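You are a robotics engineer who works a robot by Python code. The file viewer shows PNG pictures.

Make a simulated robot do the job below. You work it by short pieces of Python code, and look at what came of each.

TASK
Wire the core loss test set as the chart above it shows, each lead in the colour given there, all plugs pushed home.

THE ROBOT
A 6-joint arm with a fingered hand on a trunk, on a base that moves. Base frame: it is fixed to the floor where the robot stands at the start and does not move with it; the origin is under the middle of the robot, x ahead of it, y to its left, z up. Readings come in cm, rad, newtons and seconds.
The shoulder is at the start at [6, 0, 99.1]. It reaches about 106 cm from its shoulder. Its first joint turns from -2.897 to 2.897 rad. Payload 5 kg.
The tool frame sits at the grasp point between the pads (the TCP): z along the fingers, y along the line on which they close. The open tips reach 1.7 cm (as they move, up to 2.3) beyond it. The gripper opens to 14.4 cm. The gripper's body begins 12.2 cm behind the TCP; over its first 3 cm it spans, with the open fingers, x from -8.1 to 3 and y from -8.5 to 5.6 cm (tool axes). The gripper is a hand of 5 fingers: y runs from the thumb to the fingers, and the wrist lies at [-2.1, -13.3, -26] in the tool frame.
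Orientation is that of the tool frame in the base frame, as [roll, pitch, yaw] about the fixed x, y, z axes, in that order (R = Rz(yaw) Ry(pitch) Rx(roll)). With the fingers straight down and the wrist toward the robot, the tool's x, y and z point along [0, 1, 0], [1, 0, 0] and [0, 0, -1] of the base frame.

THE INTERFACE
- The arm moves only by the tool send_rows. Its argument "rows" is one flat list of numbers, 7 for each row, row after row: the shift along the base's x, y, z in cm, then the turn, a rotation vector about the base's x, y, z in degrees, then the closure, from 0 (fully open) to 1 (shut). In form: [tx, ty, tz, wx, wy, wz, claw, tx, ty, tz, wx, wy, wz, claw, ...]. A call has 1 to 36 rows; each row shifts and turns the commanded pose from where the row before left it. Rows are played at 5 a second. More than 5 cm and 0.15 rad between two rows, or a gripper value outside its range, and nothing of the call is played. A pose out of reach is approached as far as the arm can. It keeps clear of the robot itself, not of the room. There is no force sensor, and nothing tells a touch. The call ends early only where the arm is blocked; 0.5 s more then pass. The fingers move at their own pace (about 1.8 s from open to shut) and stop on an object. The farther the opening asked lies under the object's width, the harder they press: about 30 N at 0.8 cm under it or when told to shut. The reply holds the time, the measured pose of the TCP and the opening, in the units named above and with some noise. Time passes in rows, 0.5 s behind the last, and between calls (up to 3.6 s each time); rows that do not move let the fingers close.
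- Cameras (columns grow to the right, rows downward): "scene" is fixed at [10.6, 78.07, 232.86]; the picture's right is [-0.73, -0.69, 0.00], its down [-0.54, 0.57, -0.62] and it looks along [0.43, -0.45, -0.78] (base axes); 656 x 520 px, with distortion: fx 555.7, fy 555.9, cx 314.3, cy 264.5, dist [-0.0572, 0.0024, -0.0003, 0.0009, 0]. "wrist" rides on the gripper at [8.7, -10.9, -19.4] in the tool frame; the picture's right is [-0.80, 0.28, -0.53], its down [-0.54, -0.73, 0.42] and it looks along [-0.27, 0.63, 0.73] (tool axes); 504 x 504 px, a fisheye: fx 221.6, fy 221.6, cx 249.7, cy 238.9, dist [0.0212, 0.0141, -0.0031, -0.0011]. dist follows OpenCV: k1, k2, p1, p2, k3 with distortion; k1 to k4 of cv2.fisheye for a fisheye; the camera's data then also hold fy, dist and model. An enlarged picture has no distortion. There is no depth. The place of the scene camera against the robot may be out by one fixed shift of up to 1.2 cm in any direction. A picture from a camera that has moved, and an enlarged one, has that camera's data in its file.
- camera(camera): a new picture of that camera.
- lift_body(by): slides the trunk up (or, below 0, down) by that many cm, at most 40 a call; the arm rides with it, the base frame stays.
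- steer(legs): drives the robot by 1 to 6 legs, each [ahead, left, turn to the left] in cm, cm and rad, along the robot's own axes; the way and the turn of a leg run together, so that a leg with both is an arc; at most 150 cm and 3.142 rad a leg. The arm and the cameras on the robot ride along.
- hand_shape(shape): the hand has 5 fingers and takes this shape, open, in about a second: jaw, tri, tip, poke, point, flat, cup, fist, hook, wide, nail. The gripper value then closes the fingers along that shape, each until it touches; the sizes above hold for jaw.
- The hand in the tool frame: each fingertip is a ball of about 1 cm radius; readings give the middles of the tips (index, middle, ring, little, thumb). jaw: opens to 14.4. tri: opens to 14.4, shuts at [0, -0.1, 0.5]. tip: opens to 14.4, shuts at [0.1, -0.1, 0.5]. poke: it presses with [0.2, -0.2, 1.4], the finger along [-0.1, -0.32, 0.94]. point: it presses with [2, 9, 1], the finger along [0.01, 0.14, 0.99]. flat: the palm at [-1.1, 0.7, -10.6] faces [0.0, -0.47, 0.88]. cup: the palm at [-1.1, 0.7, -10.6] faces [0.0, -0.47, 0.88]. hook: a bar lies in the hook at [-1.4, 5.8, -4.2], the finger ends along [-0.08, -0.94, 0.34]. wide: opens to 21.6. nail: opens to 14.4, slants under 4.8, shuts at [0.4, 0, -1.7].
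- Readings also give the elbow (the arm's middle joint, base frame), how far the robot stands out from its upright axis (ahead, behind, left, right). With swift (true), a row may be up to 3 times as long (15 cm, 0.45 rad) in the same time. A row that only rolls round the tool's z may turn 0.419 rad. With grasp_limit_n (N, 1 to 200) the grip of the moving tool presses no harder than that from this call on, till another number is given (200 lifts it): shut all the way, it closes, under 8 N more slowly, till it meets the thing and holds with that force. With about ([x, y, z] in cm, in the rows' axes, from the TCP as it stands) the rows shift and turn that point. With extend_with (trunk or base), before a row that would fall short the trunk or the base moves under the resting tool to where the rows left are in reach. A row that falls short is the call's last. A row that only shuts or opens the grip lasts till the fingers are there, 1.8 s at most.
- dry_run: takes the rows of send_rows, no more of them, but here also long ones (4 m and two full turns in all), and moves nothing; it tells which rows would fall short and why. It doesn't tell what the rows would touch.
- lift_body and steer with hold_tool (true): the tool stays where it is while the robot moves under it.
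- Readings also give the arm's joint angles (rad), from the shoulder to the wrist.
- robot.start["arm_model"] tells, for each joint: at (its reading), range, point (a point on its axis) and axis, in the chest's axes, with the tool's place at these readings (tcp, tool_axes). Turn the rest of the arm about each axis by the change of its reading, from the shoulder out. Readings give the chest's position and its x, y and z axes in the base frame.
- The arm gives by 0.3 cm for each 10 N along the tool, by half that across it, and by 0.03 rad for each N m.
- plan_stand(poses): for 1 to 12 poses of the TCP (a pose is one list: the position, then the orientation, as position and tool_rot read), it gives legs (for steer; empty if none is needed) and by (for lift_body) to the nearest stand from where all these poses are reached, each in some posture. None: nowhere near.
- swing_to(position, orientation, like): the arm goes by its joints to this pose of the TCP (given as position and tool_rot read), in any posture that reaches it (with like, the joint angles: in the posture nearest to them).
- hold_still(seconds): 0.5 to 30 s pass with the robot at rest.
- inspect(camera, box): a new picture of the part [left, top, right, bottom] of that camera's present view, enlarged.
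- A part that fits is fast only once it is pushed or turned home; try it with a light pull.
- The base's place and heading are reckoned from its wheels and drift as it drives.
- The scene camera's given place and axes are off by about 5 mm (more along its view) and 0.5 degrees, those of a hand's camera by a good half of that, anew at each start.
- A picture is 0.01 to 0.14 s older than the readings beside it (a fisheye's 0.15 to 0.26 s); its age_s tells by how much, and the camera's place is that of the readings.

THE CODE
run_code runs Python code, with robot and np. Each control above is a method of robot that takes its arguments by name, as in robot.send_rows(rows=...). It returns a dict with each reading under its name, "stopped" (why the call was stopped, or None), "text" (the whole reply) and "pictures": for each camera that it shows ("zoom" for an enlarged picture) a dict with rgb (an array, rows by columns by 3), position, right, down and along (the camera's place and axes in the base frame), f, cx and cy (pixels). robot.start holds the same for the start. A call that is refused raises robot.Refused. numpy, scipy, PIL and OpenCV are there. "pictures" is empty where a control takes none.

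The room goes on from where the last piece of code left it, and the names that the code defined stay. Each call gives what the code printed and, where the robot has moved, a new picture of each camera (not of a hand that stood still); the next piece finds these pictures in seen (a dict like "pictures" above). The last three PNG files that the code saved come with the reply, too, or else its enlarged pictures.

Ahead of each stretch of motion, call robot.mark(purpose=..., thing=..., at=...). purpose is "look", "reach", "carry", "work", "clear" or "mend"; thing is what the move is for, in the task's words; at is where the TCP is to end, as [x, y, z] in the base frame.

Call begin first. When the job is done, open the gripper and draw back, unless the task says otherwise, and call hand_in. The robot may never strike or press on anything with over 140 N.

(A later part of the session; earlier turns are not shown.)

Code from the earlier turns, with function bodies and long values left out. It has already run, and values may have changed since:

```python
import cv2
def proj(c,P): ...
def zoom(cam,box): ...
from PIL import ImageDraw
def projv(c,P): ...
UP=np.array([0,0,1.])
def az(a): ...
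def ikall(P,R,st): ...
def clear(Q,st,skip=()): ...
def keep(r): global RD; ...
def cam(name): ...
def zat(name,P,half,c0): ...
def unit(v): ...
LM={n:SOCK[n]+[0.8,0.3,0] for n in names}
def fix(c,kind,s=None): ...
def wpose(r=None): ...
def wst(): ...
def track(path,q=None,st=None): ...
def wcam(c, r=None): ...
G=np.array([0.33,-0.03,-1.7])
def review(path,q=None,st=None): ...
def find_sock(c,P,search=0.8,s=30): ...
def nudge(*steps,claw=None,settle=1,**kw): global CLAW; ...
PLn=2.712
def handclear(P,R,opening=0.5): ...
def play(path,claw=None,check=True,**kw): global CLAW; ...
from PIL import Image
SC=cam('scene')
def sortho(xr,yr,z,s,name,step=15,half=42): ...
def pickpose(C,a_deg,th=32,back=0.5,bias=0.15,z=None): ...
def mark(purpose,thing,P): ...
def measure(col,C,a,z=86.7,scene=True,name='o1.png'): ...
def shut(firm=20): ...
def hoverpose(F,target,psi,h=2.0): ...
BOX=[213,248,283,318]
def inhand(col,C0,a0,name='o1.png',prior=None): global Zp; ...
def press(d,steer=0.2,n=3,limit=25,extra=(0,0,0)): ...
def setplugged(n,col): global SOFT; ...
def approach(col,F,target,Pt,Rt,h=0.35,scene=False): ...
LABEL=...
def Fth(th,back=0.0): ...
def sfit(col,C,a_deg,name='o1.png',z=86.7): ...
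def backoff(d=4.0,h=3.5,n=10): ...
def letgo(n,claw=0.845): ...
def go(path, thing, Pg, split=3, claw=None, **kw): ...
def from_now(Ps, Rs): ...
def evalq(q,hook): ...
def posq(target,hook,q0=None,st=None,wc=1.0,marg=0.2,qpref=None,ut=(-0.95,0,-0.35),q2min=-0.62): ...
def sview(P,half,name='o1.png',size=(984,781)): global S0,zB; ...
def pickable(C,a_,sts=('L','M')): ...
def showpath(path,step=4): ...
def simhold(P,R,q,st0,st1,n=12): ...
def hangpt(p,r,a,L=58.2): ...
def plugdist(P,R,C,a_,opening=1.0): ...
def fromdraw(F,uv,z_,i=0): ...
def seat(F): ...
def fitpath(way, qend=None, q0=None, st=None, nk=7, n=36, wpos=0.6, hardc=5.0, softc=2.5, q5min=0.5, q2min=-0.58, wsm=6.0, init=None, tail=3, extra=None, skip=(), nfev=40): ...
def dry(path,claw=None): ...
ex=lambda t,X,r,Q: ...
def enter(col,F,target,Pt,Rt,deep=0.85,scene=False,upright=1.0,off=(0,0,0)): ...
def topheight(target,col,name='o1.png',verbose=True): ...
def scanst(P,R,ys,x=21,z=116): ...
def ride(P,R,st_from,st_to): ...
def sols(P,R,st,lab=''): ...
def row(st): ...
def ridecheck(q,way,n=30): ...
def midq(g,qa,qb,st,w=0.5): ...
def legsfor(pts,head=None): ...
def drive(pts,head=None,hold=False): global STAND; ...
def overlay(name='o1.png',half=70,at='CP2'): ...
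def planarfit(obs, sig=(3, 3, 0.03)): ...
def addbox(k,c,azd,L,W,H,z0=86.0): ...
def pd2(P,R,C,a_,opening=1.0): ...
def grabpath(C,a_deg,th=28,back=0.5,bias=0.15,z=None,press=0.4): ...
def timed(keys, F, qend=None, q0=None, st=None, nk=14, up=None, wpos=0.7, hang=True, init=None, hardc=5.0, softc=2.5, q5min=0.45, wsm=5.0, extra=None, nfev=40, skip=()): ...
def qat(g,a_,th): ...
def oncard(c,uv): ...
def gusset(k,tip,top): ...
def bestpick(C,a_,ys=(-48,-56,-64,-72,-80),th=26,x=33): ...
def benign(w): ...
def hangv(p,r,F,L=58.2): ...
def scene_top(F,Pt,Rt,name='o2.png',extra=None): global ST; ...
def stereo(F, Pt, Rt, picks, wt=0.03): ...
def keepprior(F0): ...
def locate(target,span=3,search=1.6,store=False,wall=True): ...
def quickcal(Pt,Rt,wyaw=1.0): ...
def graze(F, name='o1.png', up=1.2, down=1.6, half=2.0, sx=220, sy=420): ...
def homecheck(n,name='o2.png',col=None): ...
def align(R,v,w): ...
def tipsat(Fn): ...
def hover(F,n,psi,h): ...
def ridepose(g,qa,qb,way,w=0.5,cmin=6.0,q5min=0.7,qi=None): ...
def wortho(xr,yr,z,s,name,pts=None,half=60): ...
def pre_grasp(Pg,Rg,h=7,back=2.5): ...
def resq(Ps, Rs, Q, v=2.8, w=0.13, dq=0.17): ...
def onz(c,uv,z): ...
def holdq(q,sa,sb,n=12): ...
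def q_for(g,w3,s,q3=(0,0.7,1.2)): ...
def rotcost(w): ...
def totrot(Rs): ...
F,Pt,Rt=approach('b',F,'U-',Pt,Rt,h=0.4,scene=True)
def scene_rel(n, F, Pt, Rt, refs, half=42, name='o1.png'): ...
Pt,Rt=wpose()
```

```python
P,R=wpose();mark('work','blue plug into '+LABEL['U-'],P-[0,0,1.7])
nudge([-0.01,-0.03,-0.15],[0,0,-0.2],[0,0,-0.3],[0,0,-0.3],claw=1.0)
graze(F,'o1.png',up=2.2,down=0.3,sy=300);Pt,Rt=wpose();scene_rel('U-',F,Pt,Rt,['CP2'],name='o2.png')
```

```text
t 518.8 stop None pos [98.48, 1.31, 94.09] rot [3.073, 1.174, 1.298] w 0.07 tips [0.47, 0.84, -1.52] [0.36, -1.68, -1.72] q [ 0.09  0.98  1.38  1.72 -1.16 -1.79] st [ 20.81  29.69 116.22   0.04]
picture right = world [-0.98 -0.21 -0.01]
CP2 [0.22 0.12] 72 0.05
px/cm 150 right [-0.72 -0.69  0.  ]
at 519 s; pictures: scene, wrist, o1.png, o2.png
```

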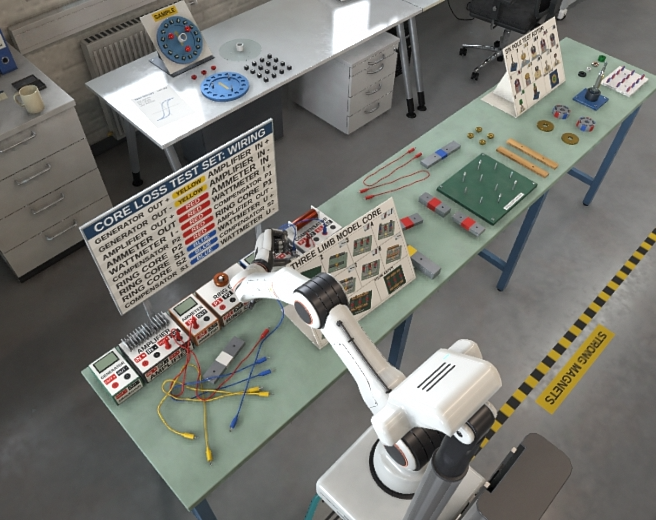

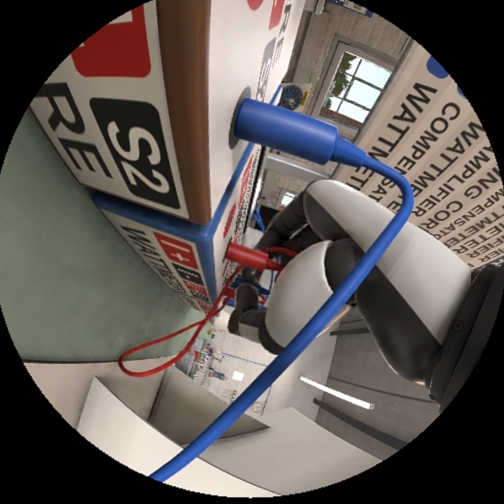

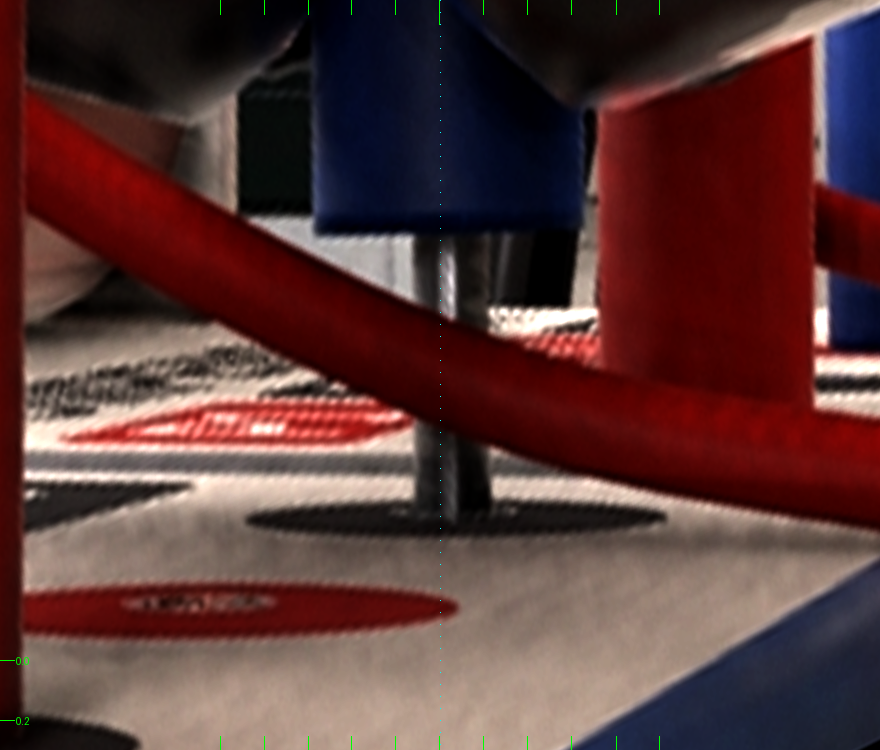

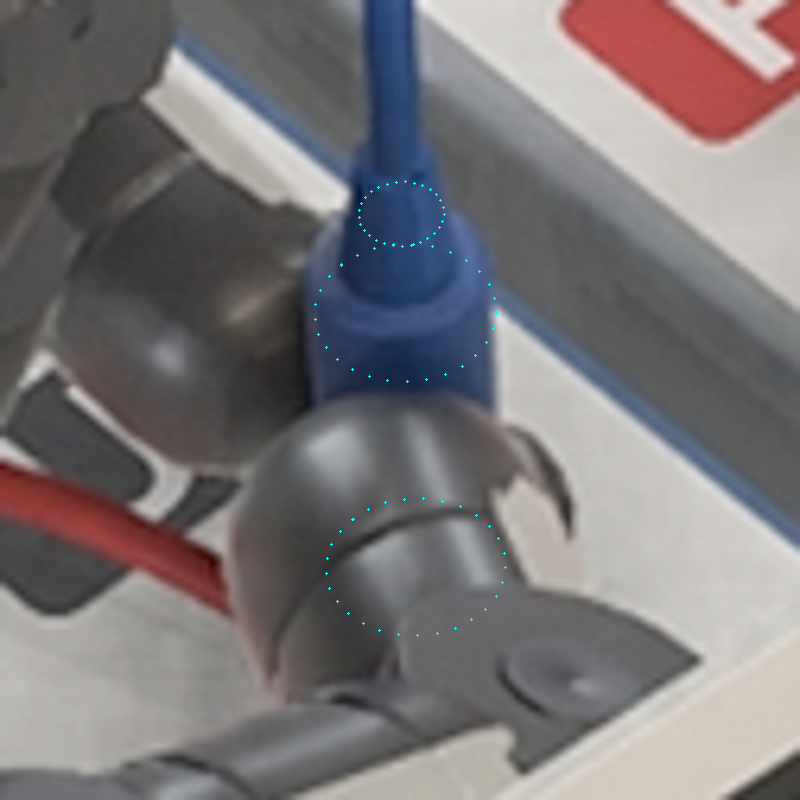

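```python
press(1.6,steer=0.05,n=5,limit=28)
graze(F,'o1.png',up=2.6,down=0.3,sy=300);homecheck('U-')
```

```text
t 520.3 stop None pos [98.38, 1.29, 93.02] rot [3.063, 1.176, 1.288] w 0.01 tips [0.47, 0.84, -1.52] [0.1, -1.53, -1.67] q [ 0.09  1.01  1.36  1.71 -1.17 -1.77] st [ 20.65  29.85 116.19   0.04]
picture right = world [-0.98 -0.21 -0.01]
at 520 s; pictures: scene, wrist, o1.png, o2.png
```

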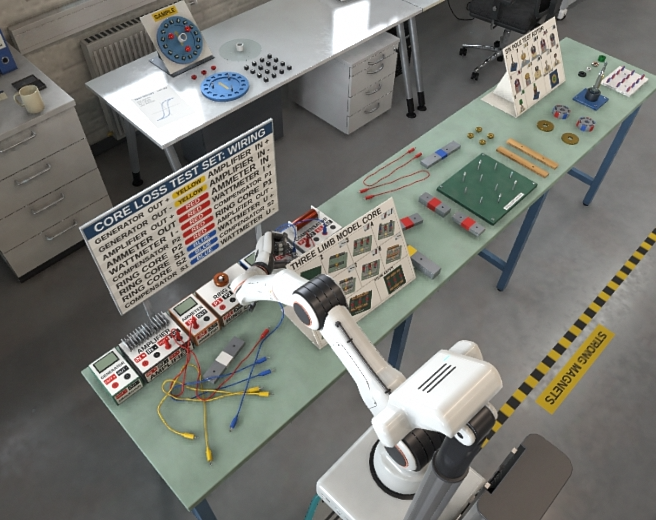

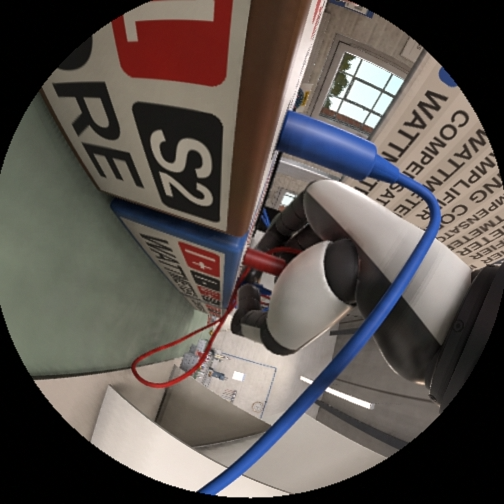

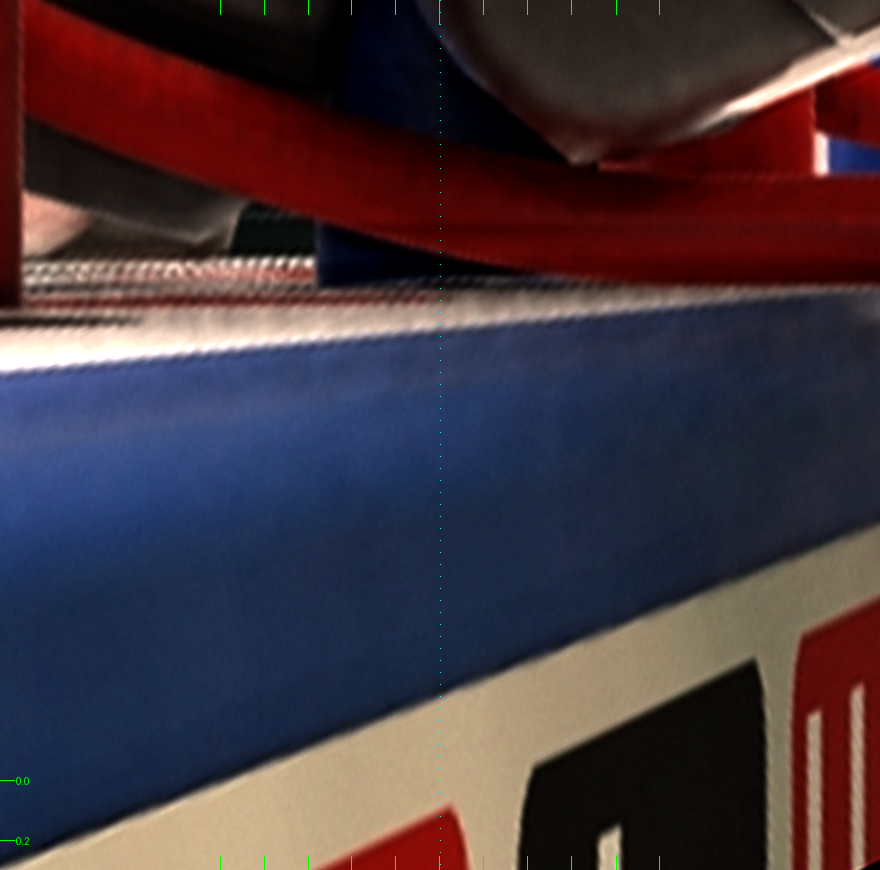

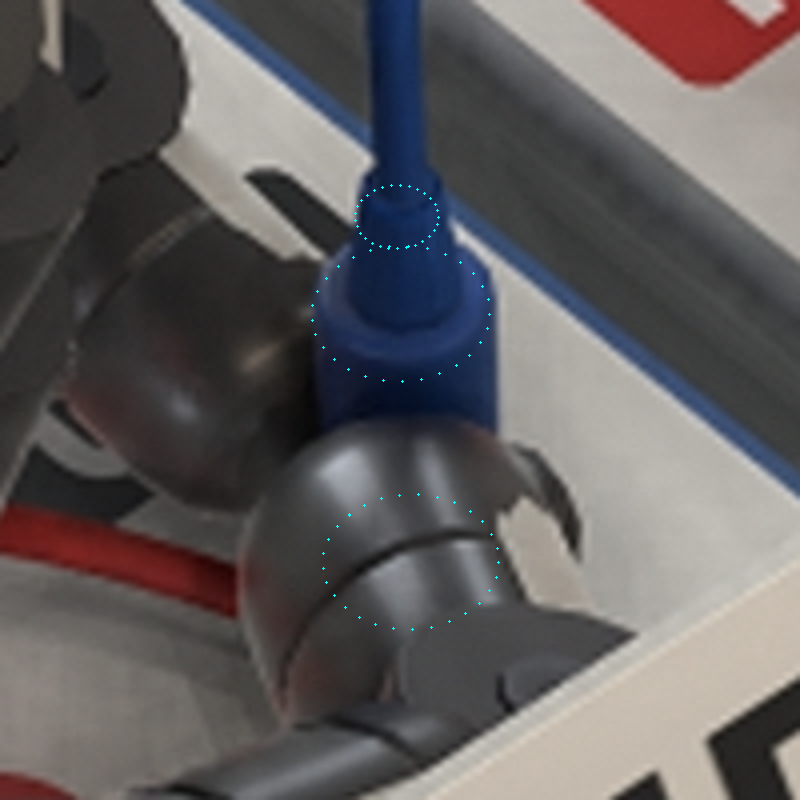

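```python
def gapzoom(n,name='o1.png',half=10):
    Wf=wcam(cam('wrist'));X=LM[n]+[0,0,.4];c=wcam(zat('wrist',X,half*2,Wf));b=unit(np.cross(-UP,X-c['position']))
    s=np.arange(-1.3,1.3,1/350);t=np.arange(0.9,-0.5,-1/500);P=LM[n]+t[:,None,None]*UP+s[None,:,None]*b
    uv=projv(c,P).astype(np.float32);im=cv2.remap(np.ascontiguousarray(c['rgb']),uv[...,0],uv[...,1],cv2.INTER_CUBIC).astype(float)
    Image.fromarray((255*np.clip(im/np.percentile(im,99),0,1)**0.7).astype(np.uint8)).save(name);print('camera over panel %.2f'%(c['position'][2]-LM[n][2]))
gapzoom('U-');homecheck('I-','o2.png');homecheck('CP1','o3.png')
```

```text
camera over panel 0.02
at 520 s; pictures: o1.png, o2.png, o3.png
```

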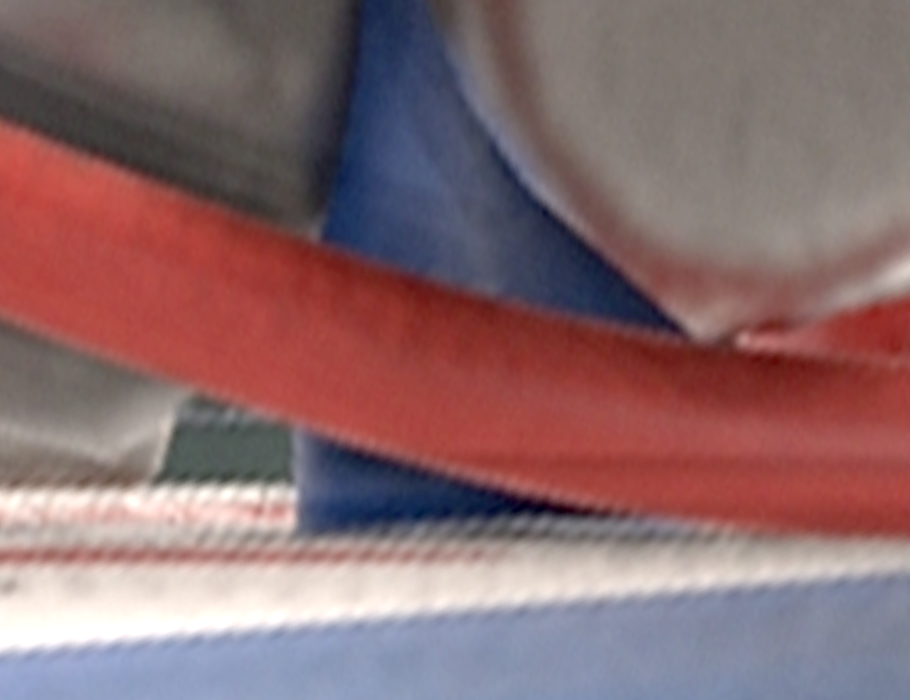

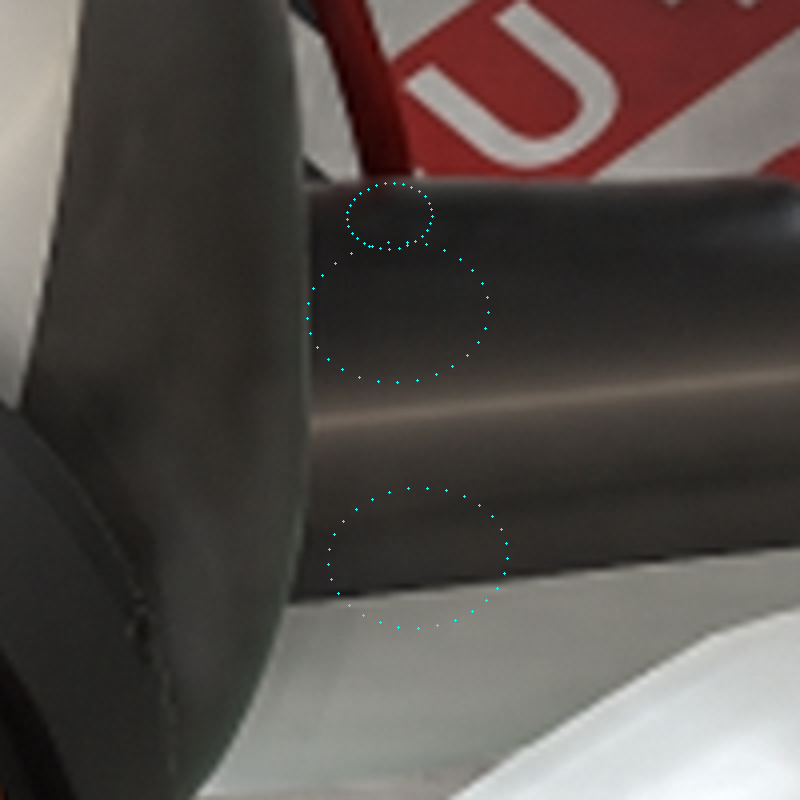

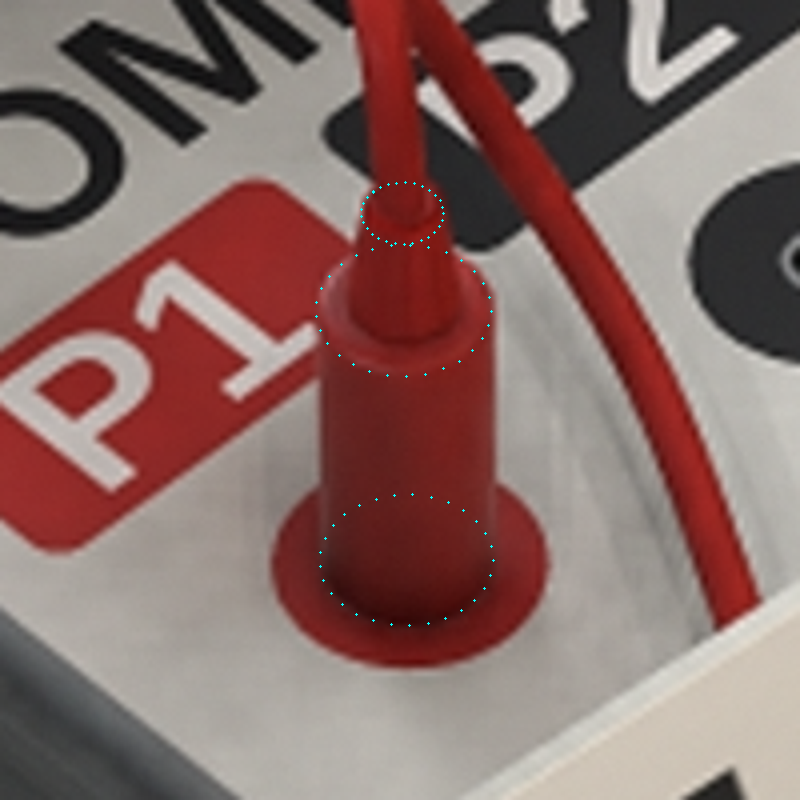

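```python
press(0.3,steer=0.0,n=2,limit=28);I1=homecheck('U-',None);gapzoom('U-','o1.png')
nudge([0,0,.7],[0,0,.7],claw=1.0);I2=homecheck('U-',None);gapzoom('U-','o3.png')
Image.fromarray(np.hstack([np.array(I1),np.array(I2)])).resize((1200,600)).save('o2.png')
```

```text
t 521.2 stop None pos [98.37, 1.41, 92.93] rot [3.06, 1.175, 1.286] w 0.01 tips [0.56, 0.95, -1.36] [0.03, -1.52, -1.73] q [ 0.09  1.01  1.36  1.71 -1.17 -1.77] st [ 20.63  29.84 116.19   0.04]
camera over panel -0.07
t 522.2 stop None pos [98.38, 1.25, 93.12] rot [3.082, 1.182, 1.307] w 0.01 tips [0.56, 0.95, -1.36] [0.16, -1.37, -1.68] q [ 0.09  1.    1.38  1.71 -1.17 -1.77] st [ 20.98  29.8  116.02   0.04]
camera over panel 0.08
at 522 s; pictures: scene, wrist, o1.png, o3.png, o2.png
```

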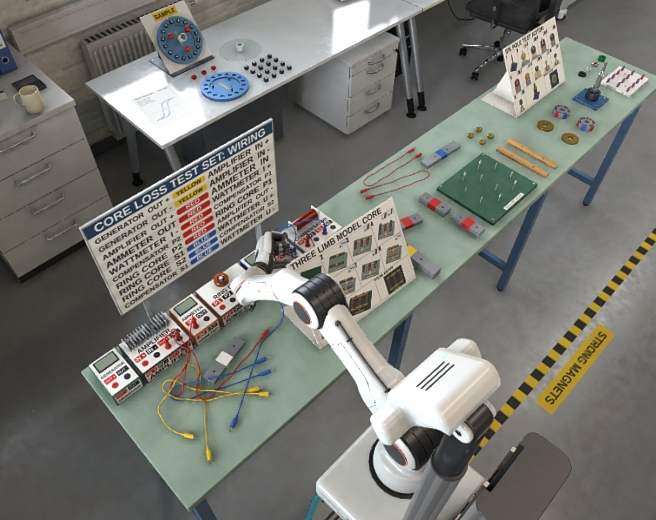

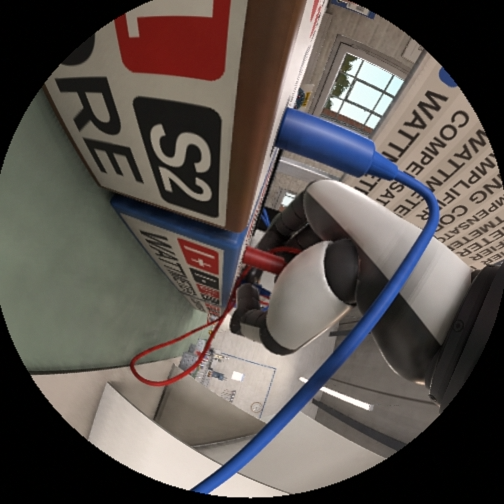

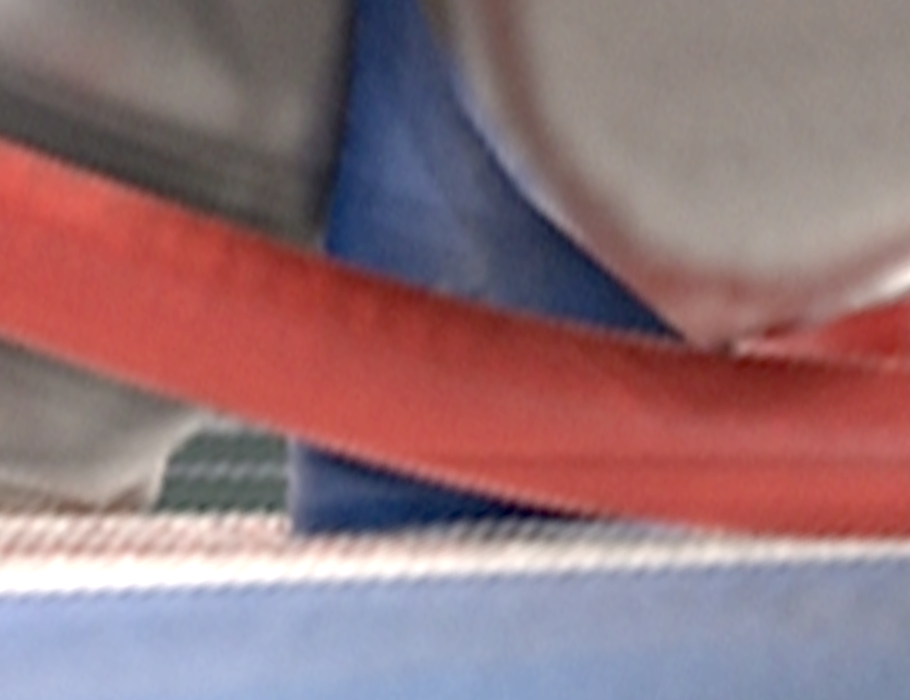

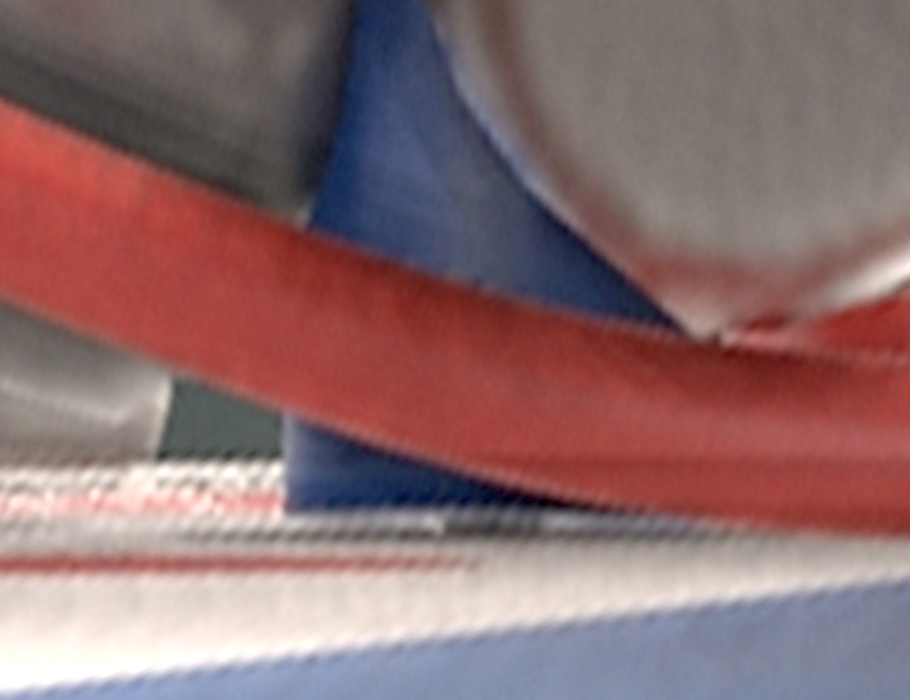

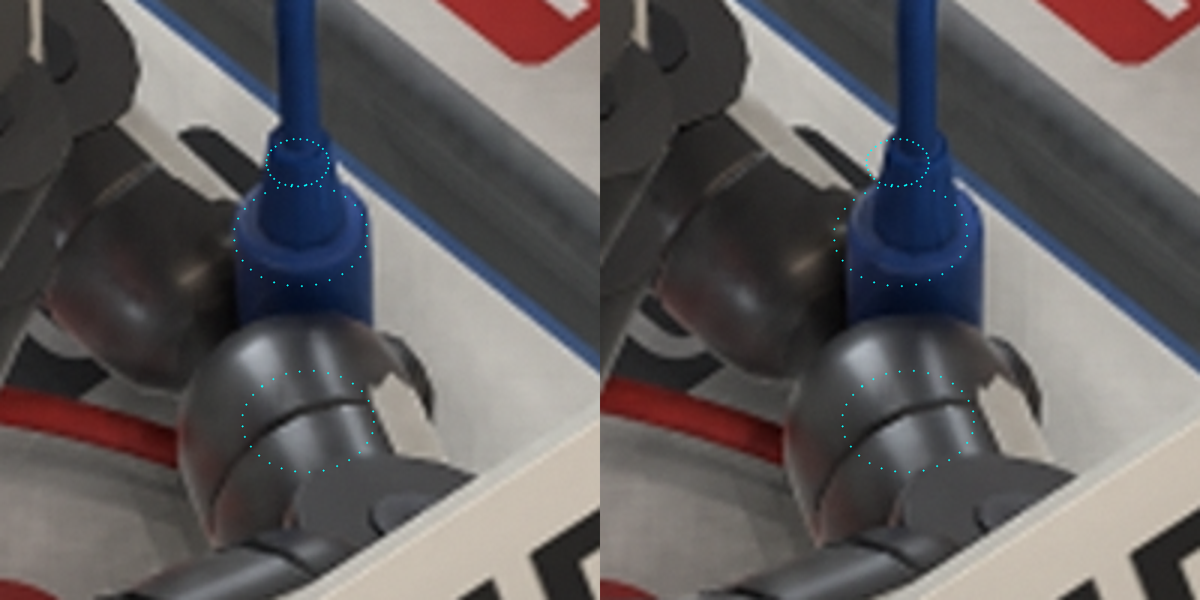

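```python
setplugged('U-','b');sview([100,0,95],60,'o1.png')
sortho((58,100),(10,72),86.3,16,'o2.png')
Fn=sfit('b',(69.7,48.9),115,'o3.png',z=86.6)
```

```text
b [69.63 48.84 86.6 ] az 115.4 [68] [0.6]
at 522 s; pictures: o1.png, o2.png, o3.png
```

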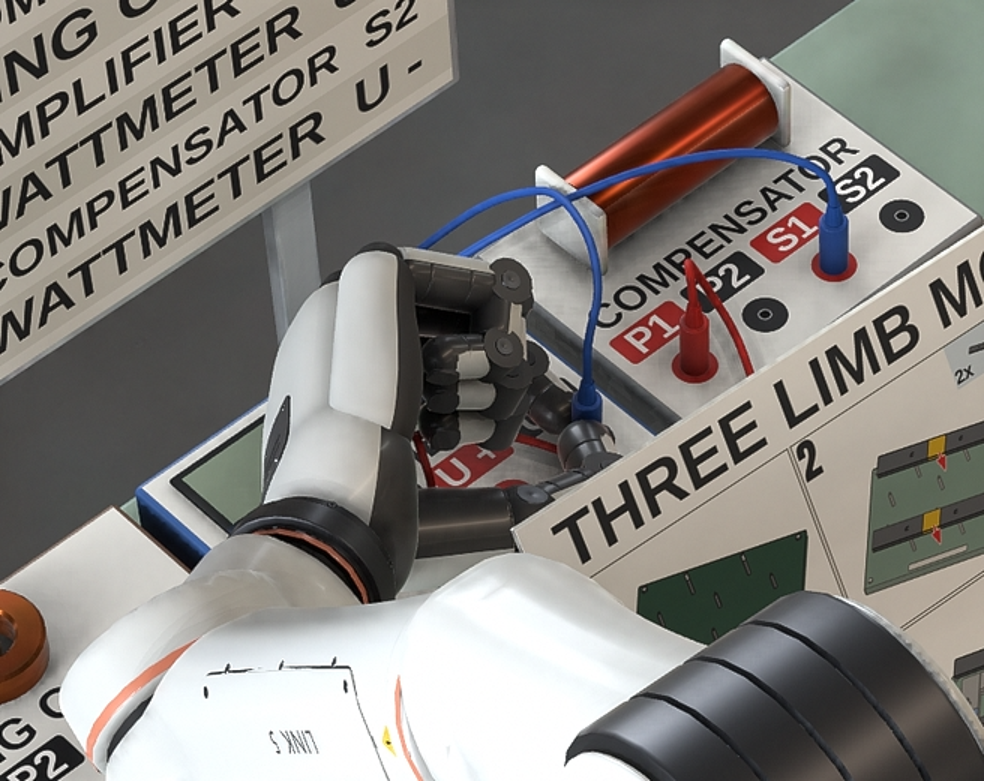

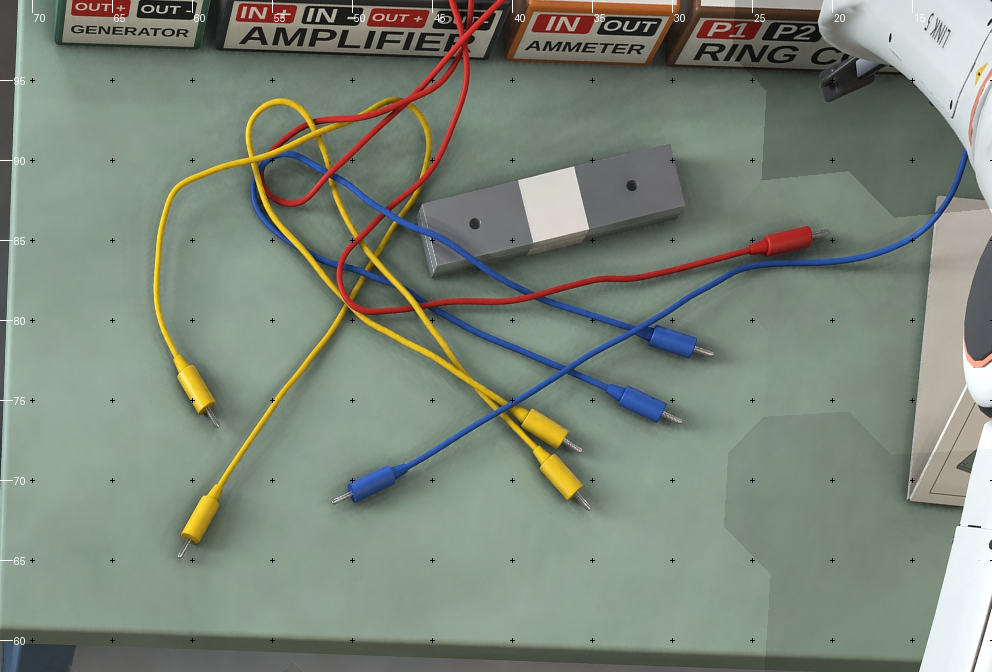

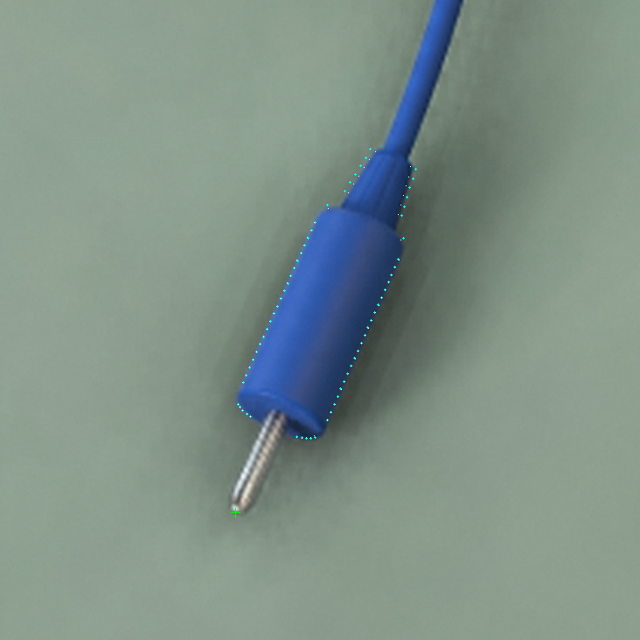

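```python
st=wst();Cg=Fn['C'].copy()
for th in (24,28):
    Pg,Rg=pickpose(Cg,115.4,th);o,_=handclear(Pg,Rg,1.0);print(th,{k:round(float(v),1) for k,v in o.items() if v<5});sols(Pg,Rg,st)
sR=[33,-61.5,116,0]
for n_,psis,th in (('CS2',(205,212,220,228),23),('CP2',(225,231,237,243,250),24)):
  for psi in psis:
    P,R=hoverpose(Fth(th,0.1),n_,psi,-1.4);o,pl=handclear(P,R,0.4);print(n_,psi,{k:round(float(v),1) for k,v in o.items() if v<4},{k:round(float(v),1) for k,v in pl.items() if v<2});sols(P,R,sR,'   ')
```

```text
24 {'bench': 0.4, 'bar': 4.7, 'top': 2.4}
 [([-0.09, 0.44, 2.37, -1.05, -0.68, 1.27], ('endframe', 13.7)), ([-0.09, 0.44, 2.37, 1.74, 0.68, -2.22], ('endframe', 13.7))]
28 {'bench': 0.3, 'bar': 4.6, 'top': 2.4}
 [([-0.05, 0.48, 2.35, -1.09, -0.75, 1.35], ('card', 13.5)), ([-0.05, 0.48, 2.35, 1.66, 0.75, -2.18], ('endframe', 13.7))]
CS2 205 {'boxes': 0.9, 'bar4': 2.9, 'pCS1': 1.5} {'CS1': 1.7, 'CS2': 0.3}
    [([-0.43, 0.69, 1.99, -0.57, -1.08, -0.67], ('gusR', 5.3)), ([-0.43, 0.69, 1.99, 1.98, 1.08, 1.89], ('gusR', 5.3))]
CS2 212 {'boxes': 0.9, 'bar4': 2.9, 'pCS1': 1.7} {'CS1': 1.9, 'CS2': 0.3}
    [([-0.38, 0.72, 1.93, -0.77, -1.14, -0.56], ('gusR', 5.5)), ([-0.38, 0.72, 1.93, 1.76, 1.14, 1.97], ('gusR', 5.5))]
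CS2 220 {'boxes': 0.9, 'coil': 3.8, 'bar4': 3.9, 'pCS1': 2.0} {'CS2': 0.3}
    [([-0.33, 0.77, 1.84, -0.95, -1.22, -0.44], ('gusR', 6.1)), ([-0.33, 0.77, 1.84, 1.52, 1.22, 2.03], ('gusR', 6.1))]
CS2 228 {'boxes': 0.9, 'coil': 3.1, 'pCS1': 2.2} {'CS2': 0.3}
    [([-0.29, 0.82, 1.72, -1.11, -1.32, -0.32], ('gusR', 6.9)), ([-0.29, 0.82, 1.72, 1.29, 1.32, 2.08], ('gusR', 6.9))]
CP2 225 {'boxes': 0.9, 'coil': 1.7, 'pCP1': 2.1, 'pCS1': -0.1} {'CP2': 0.3, 'CS1': 0.1, 'CS2': -1.2}
    [([-0.44, 0.85, 1.64, -1.03, -1.16, -0.32], ('gusR', 6.2)), ([-0.44, 0.85, 1.64, 1.48, 1.16, 2.19], ('gusR', 6.2))]
CP2 231 {'boxes': 0.9, 'coil': 1.2, 'pCP1': 2.3, 'pCS1': 0.3} {'CP2': 0.3, 'CS1': 0.4, 'CS2': -0.4}
    [([-0.41, 0.89, 1.55, -1.14, -1.25, -0.22], ('gusR', 7.0)), ([-0.41, 0.89, 1.56, 1.31, 1.25, 2.22], ('gusR', 7.0))]
CP2 237 {'boxes': 0.9, 'coil': 0.8, 'pCP1': 2.5, 'pCS1': 0.3} {'CP2': 0.3, 'CS1': 0.8, 'CS2': 0.5}
    [([-0.39, 0.94, 1.45, -1.22, -1.35, -0.13], ('gusR', 7.2)), ([-0.39, 0.94, 1.45, 1.16, 1.35, 2.25], ('gusR', 7.2))]
CP2 243 {'boxes': 0.9, 'coil': 0.5, 'pCP1': 2.7, 'pCS1': -0.1} {'CP2': 0.3, 'CS1': 0.7, 'CS2': 0.4}
    [([-0.37, 1.0, 1.34, -1.29, -1.46, -0.03], ('gusR', 7.5)), ([-0.37, 1.0, 1.34, 1.01, 1.46, 2.26], ('gusR', 7.5))]
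CP2 250 {'boxes': 0.9, 'coil': 0.1, 'pCP1': 2.9, 'pCS1': -0.4} {'CP2': 0.3, 'CS1': 0.3, 'CS2': 0.7}
    [([-0.36, 1.08, 1.18, -1.34, -1.61, 0.08], ('gusR', 8.1)), ([-0.36, 1.08, 1.18, 0.85, 1.61, 2.27], ('gusR', 8.1))]
at 522 s; pictures: none, as the robot has not moved
```

```python
Pg,Rg=pickpose(Cg,115.4,27);Pp=pre_grasp(Pg,Rg,7,2.0);qe=[q for q in ikall(Pp,Rg,st) if q[4]<0][0];print(qe)
pre=backoff(2.0,5.5);Qp,ok=track(list(zip(*pre)));q1=Qp[-1];print(ok,q1,pre[0][-1]+pre[1][-1]@G)
Ps,Rs,Q=fitpath([[96,8,105],[90,24,107],[78,39,103]],qe,q0=q1,nk=10,q5min=0.55,wpos=0.3,hardc=4.5,softc=3.5,extra=rotcost(12))
Ps,Rs=pre[0]+Ps[1:],pre[1]+Rs[1:]
path=resq(*from_now(Ps,Rs),Q,v=3.5,dq=0.19);review(path);showpath(path,2);print(len(path),dry(path,0.845))
Qt,_=track(path);c=clear(Qt,wst());print(c['card'].round(1),c['pI-'].round(1),c['pRS2'].round(1))
```

```text
[-0.01  0.28  2.36 -1.4  -0.73  1.66]
True [ 0.06  0.91  1.4   1.78 -1.18 -1.87] [98.09 -0.1  98.86]
cost 31.1 pos err 1.5
ok True 27 / 27 qend [-0.01  0.28  2.36 -1.4  -0.73  1.66] min|q5| 0.53 maxstep [0.02 0.11 0.12 0.18 0.09 0.18] lim 0.14 {'chart': 4.5, 'card': 3.6, 'boxes': 1.0, 'bench': 4.8, 'coil': 6.4, 'top': 6.9, 'pRS2': 0.9, 'pCP1': 5.0, 'pI-': 0.2, 'pU-': -0.5}
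[98. -2. 94.] [ 75. -68.] [ 0.09  0.99  1.38  1.72 -1.17 -1.79]
[98.  0. 99.] [ 76. -67.] [ 0.06  0.88  1.43  1.77 -1.16 -1.85]
[ 97.   6. 103.] [ 82. -59.] [ 0.02  0.68  1.65  1.64 -1.01 -1.72]
[ 96.  11. 106.] [ 90. -52.] [ 0.    0.48  1.87  1.41 -0.84 -1.51]
[ 94.  16. 107.] [ 96. -43.] [ 0.01  0.33  2.06  1.08 -0.68 -1.19]
[ 92.  21. 107.] [101. -36.] [ 0.01  0.22  2.19  0.73 -0.59 -0.83]
[ 89.  25. 107.] [104. -28.] [ 0.01  0.15  2.29  0.4  -0.55 -0.48]
[ 87.  29. 106.] [106. -20.] [ 0.02  0.09  2.36  0.07 -0.54 -0.13]
[ 84.  33. 105.] [108. -11.] [ 0.03  0.06  2.41 -0.25 -0.53  0.22]
[ 82.  36. 104.] [109.  -2.] [ 0.03  0.05  2.42 -0.57 -0.54  0.58]
[ 79.  39. 102.] [110.   6.] [ 0.03  0.07  2.43 -0.87 -0.55  0.93]
[75. 43. 99.] [112.  15.] [ 0.01  0.12  2.42 -1.15 -0.6   1.28]
[72. 46. 96.] [114.  24.] [-0.    0.23  2.38 -1.34 -0.69  1.56]
[71. 46. 94.] [115.  27.] [-0.01  0.28  2.36 -1.4  -0.73  1.66]
27 True
[ 3.6  4.6  5.4  5.   4.5  4.3  4.4  4.7  4.6  5.4  5.4  5.8  6.5  7.6
  9.  10.3 11.6 12.5 13.4 14.3 15.2 16.2 17.1 17.9 16.9 16.3 16. ] [ 0.2  1.1  3.1  2.8  4.1  6.   8.  10.  12.2 14.4 16.7 18.9 21.  22.7
 23.9 25.1 26.2 27.3 28.4 29.7 31.  32.1 33.1 34.2 35.  35.4 35.5] [ 0.9  2.1  4.   5.9  7.6  8.5  8.   7.9  8.3  9.  10.3 11.9 13.6 15.4
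 17.4 18.9 19.7 20.5 21.3 22.3 23.5 24.8 25.5 26.5 27.4 28.1 28.3]
at 522 s; pictures: scene, wrist
```

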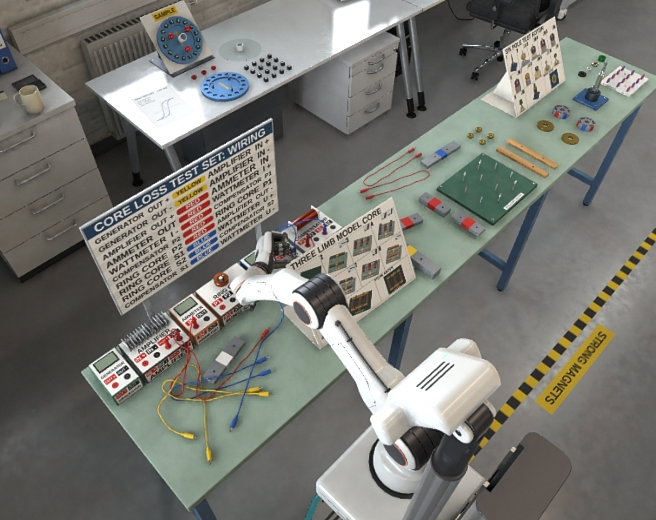

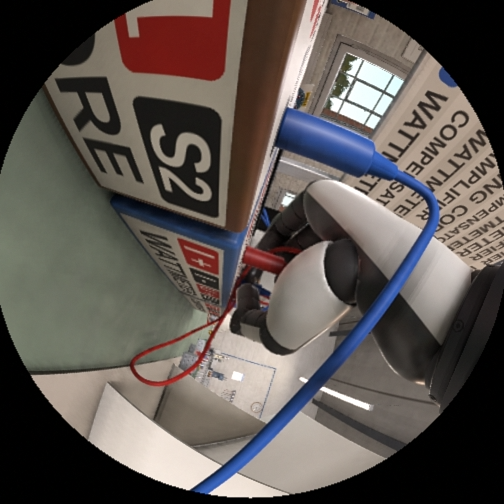

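```python
letgo('U-')
path=resq(*from_now(Ps,Rs),Q,v=3.5,dq=0.19)
go(path,'free plug of the blue lead from '+LABEL['RS2'],Pg,claw=0.845)
Fm=measure('b',Cg,az(115),86.5,scene=False);homecheck('U-');sview([98,2,93],60,'o3.png')
```

```text
t 523.5 stop None pos [98.31, 1.12, 93.52] rot [3.077, 1.183, 1.302] w 2.32 tips [0.43, 2.12, -1.57] [0.26, -2.27, -1.71] q [ 0.09  1.    1.38  1.71 -1.17 -1.78] st [ 20.83  29.77 116.13   0.04]
t 529.4 stop None pos [68.99, 50.54, 92.91] rot [-3.142, -0.473, 2.064] w 2.31 tips [0.43, 2.12, -1.57] [0.26, -2.27, -1.71] q [-0.01  0.28  2.35 -1.39 -0.72  1.66] st [ 20.71  29.73 116.2    0.04]
  err [0.04 0.15 0.01] [ 2.  0. -3.] rows 28
b C [69.47 48.39 86.5 ] a [-0.43  0.9   0.  ] az 115.3 [42] [0.71]
at 529 s; pictures: scene, wrist, o1.png, o2.png, o3.png
```

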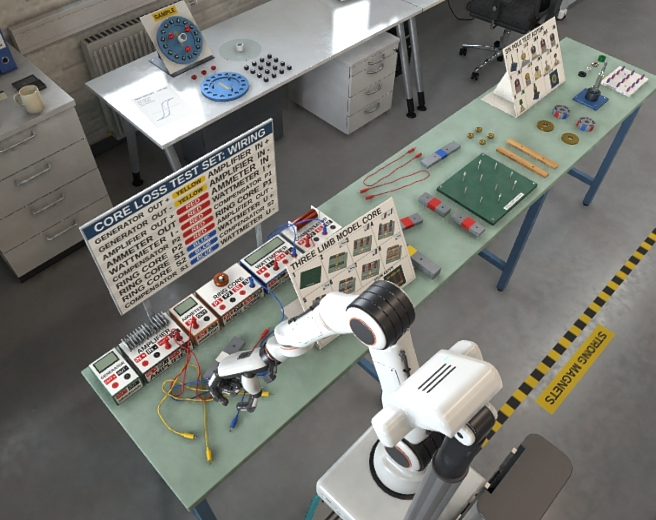

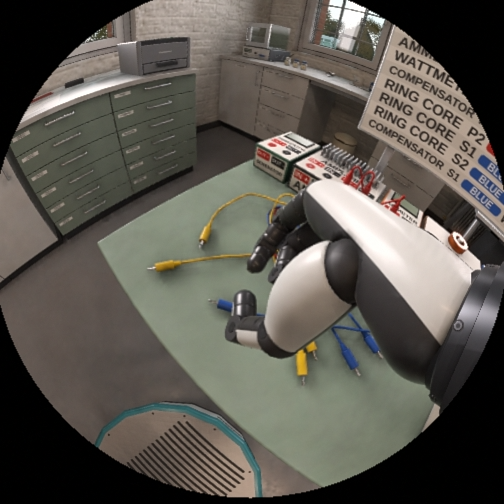

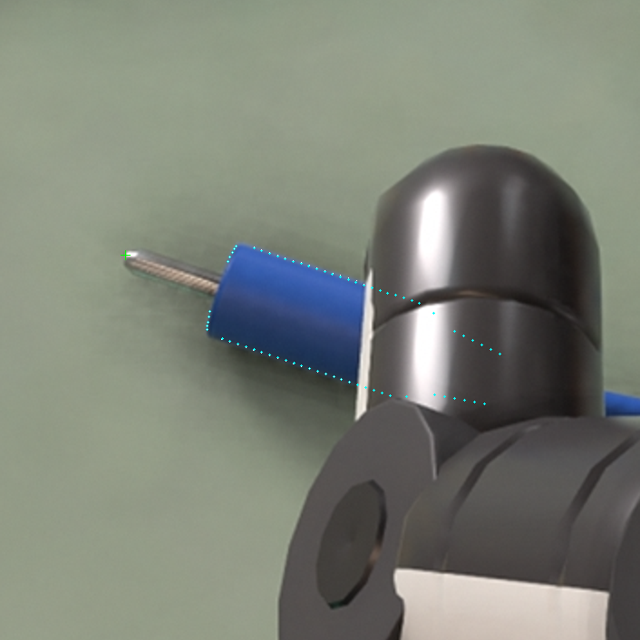

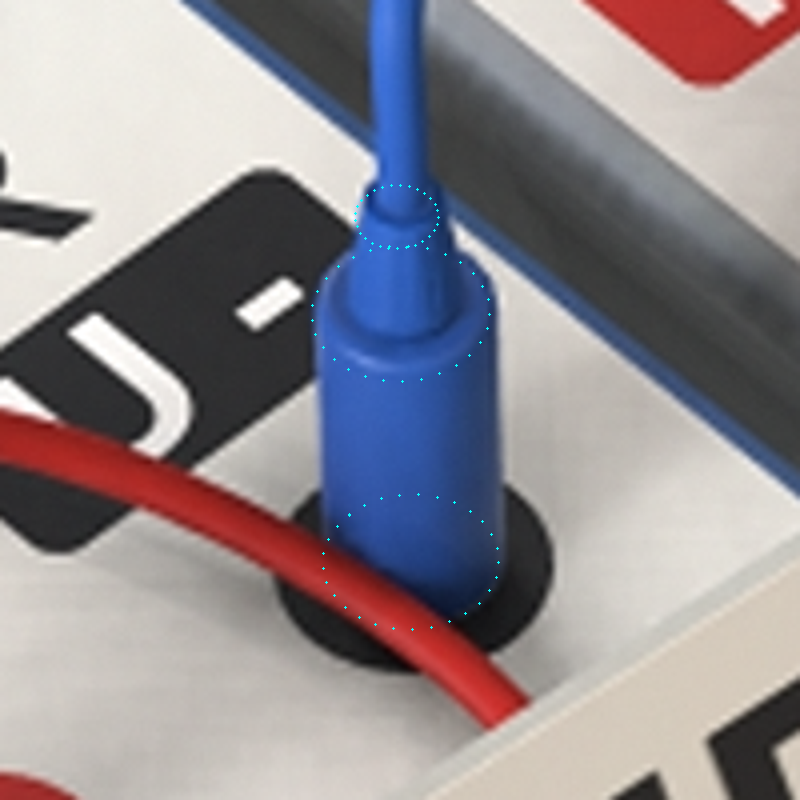

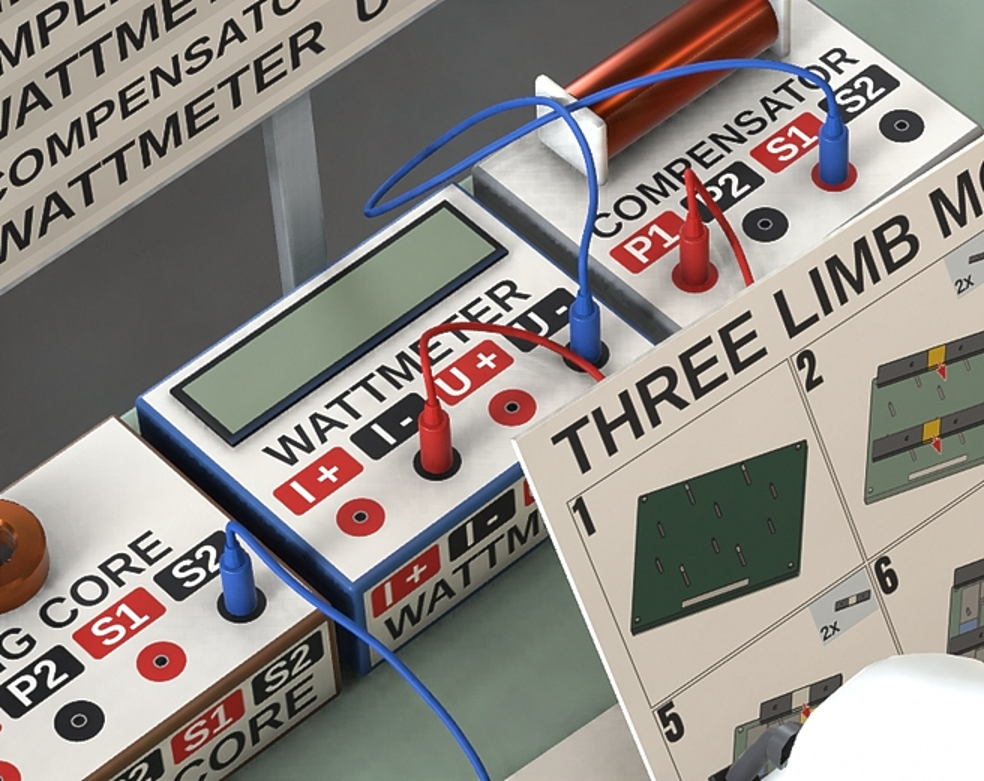

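```python
Cg=Fm['C'].copy();path=grabpath(Cg,115.3,27,0.5,0.1,press=0.55);review(path);assert dry(path,0.845)
play(path+[path[-1]],0.845);tipsat(Fm)
Image.fromarray(zoom('wrist',BOX)['rgb']).resize((800,800),Image.BICUBIC).save('o1.png')
```

```text
ok True 7 / 7 qend [-0.05  0.49  2.35 -1.07 -0.74  1.31] min|q5| 0.72 maxstep [0.01 0.04 0.01 0.07 0.01 0.07] lim 0.21 {'bench': -0.2, 'bar': 4.8, 'top': 1.8}
t 531.2 stop None pos [67.94, 51.87, 85.45] rot [-3.14, -0.473, 2.065] w 2.34 tips [0.43, 2.12, -1.57] [0.37, -2.29, -1.77] q [-0.05  0.49  2.34 -1.08 -0.74  1.33] st [ 20.7   29.73 116.21   0.04]
  err [0.03 0.15 0.1 ] [1. 2. 1.] rows 8
[71.49 49.08 86.95] along -0.24 side 2.11 up 0.45
[67.56 47.06 87.1 ] along -0.39 side -2.30 up 0.60
at 531 s; pictures: scene, wrist, o1.png
```

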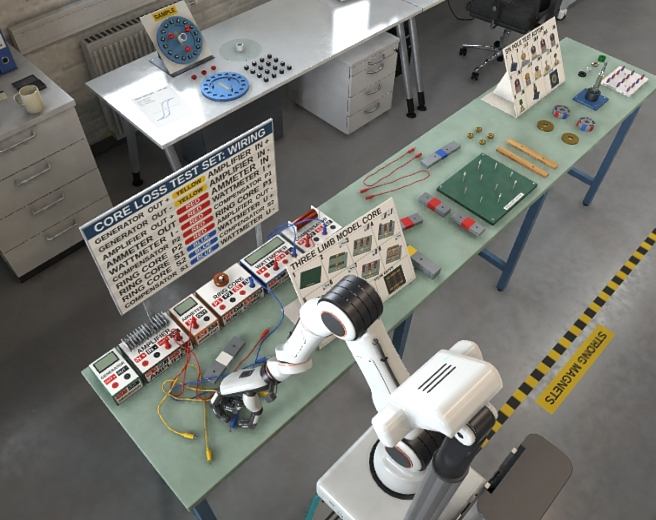

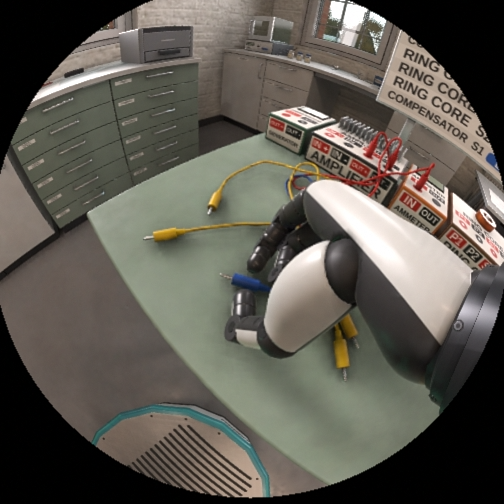

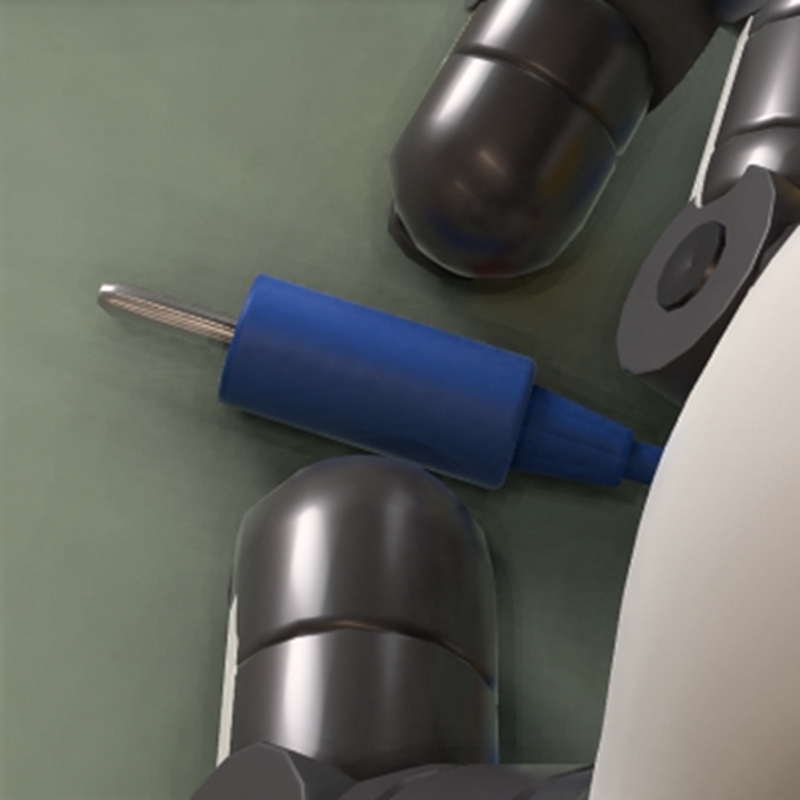

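```python
shut(15)
mark('carry','blue plug to '+LABEL['CS2'],LM['CS2']+[0,0,3])
nudge(*[[0,0,.8]]*4,claw=1.0)
F=inhand('b',Fth(28,.1)['C'],Fth(28,.1)['a']);seat(F)
```

```text
t 531.9 stop None pos [67.94, 51.86, 85.43] rot [-3.138, -0.472, 2.061] w 1.27 tips [0.42, 1.51, -1.6] [0.41, -1.66, -1.88] q [-0.05  0.48  2.34 -1.08 -0.74  1.33] st [ 20.71  29.73 116.2    0.04]
t 533.1 stop None pos [67.94, 51.84, 85.41] rot [-3.138, -0.472, 2.061] w 0.45 tips [0.59, 1.08, -1.66] [0.37, -1.45, -1.84] q [-0.05  0.49  2.34 -1.08 -0.74  1.33] st [ 20.72  29.72 116.2    0.04]
t 534.7 stop None pos [68.05, 51.81, 88.62] rot [-3.138, -0.472, 2.061] w 0.36 tips [0.54, 1.11, -1.57] [0.37, -1.45, -1.84] q [-0.05  0.39  2.36 -1.19 -0.72  1.45] st [ 20.73  29.74 116.2    0.04]
C [ 0.56 -0.13 -0.82] a [ 0.91 -0.04  0.42] theta 24.6 tip [ 3.05 -0.26  0.32] rms 0.15 {'side': 26, 'rel': 11, 'pin': 16, 'tip': 1, 'front': 18, 'frontp': 11, 'rear': 1, 'rearin': 10} [4.45 3.76 2.58 0.07]
tips along/perp (index, thumb) [-0.38, 0.67, -0.53, 0.85]
at 535 s; pictures: scene, wrist, o1.png
```

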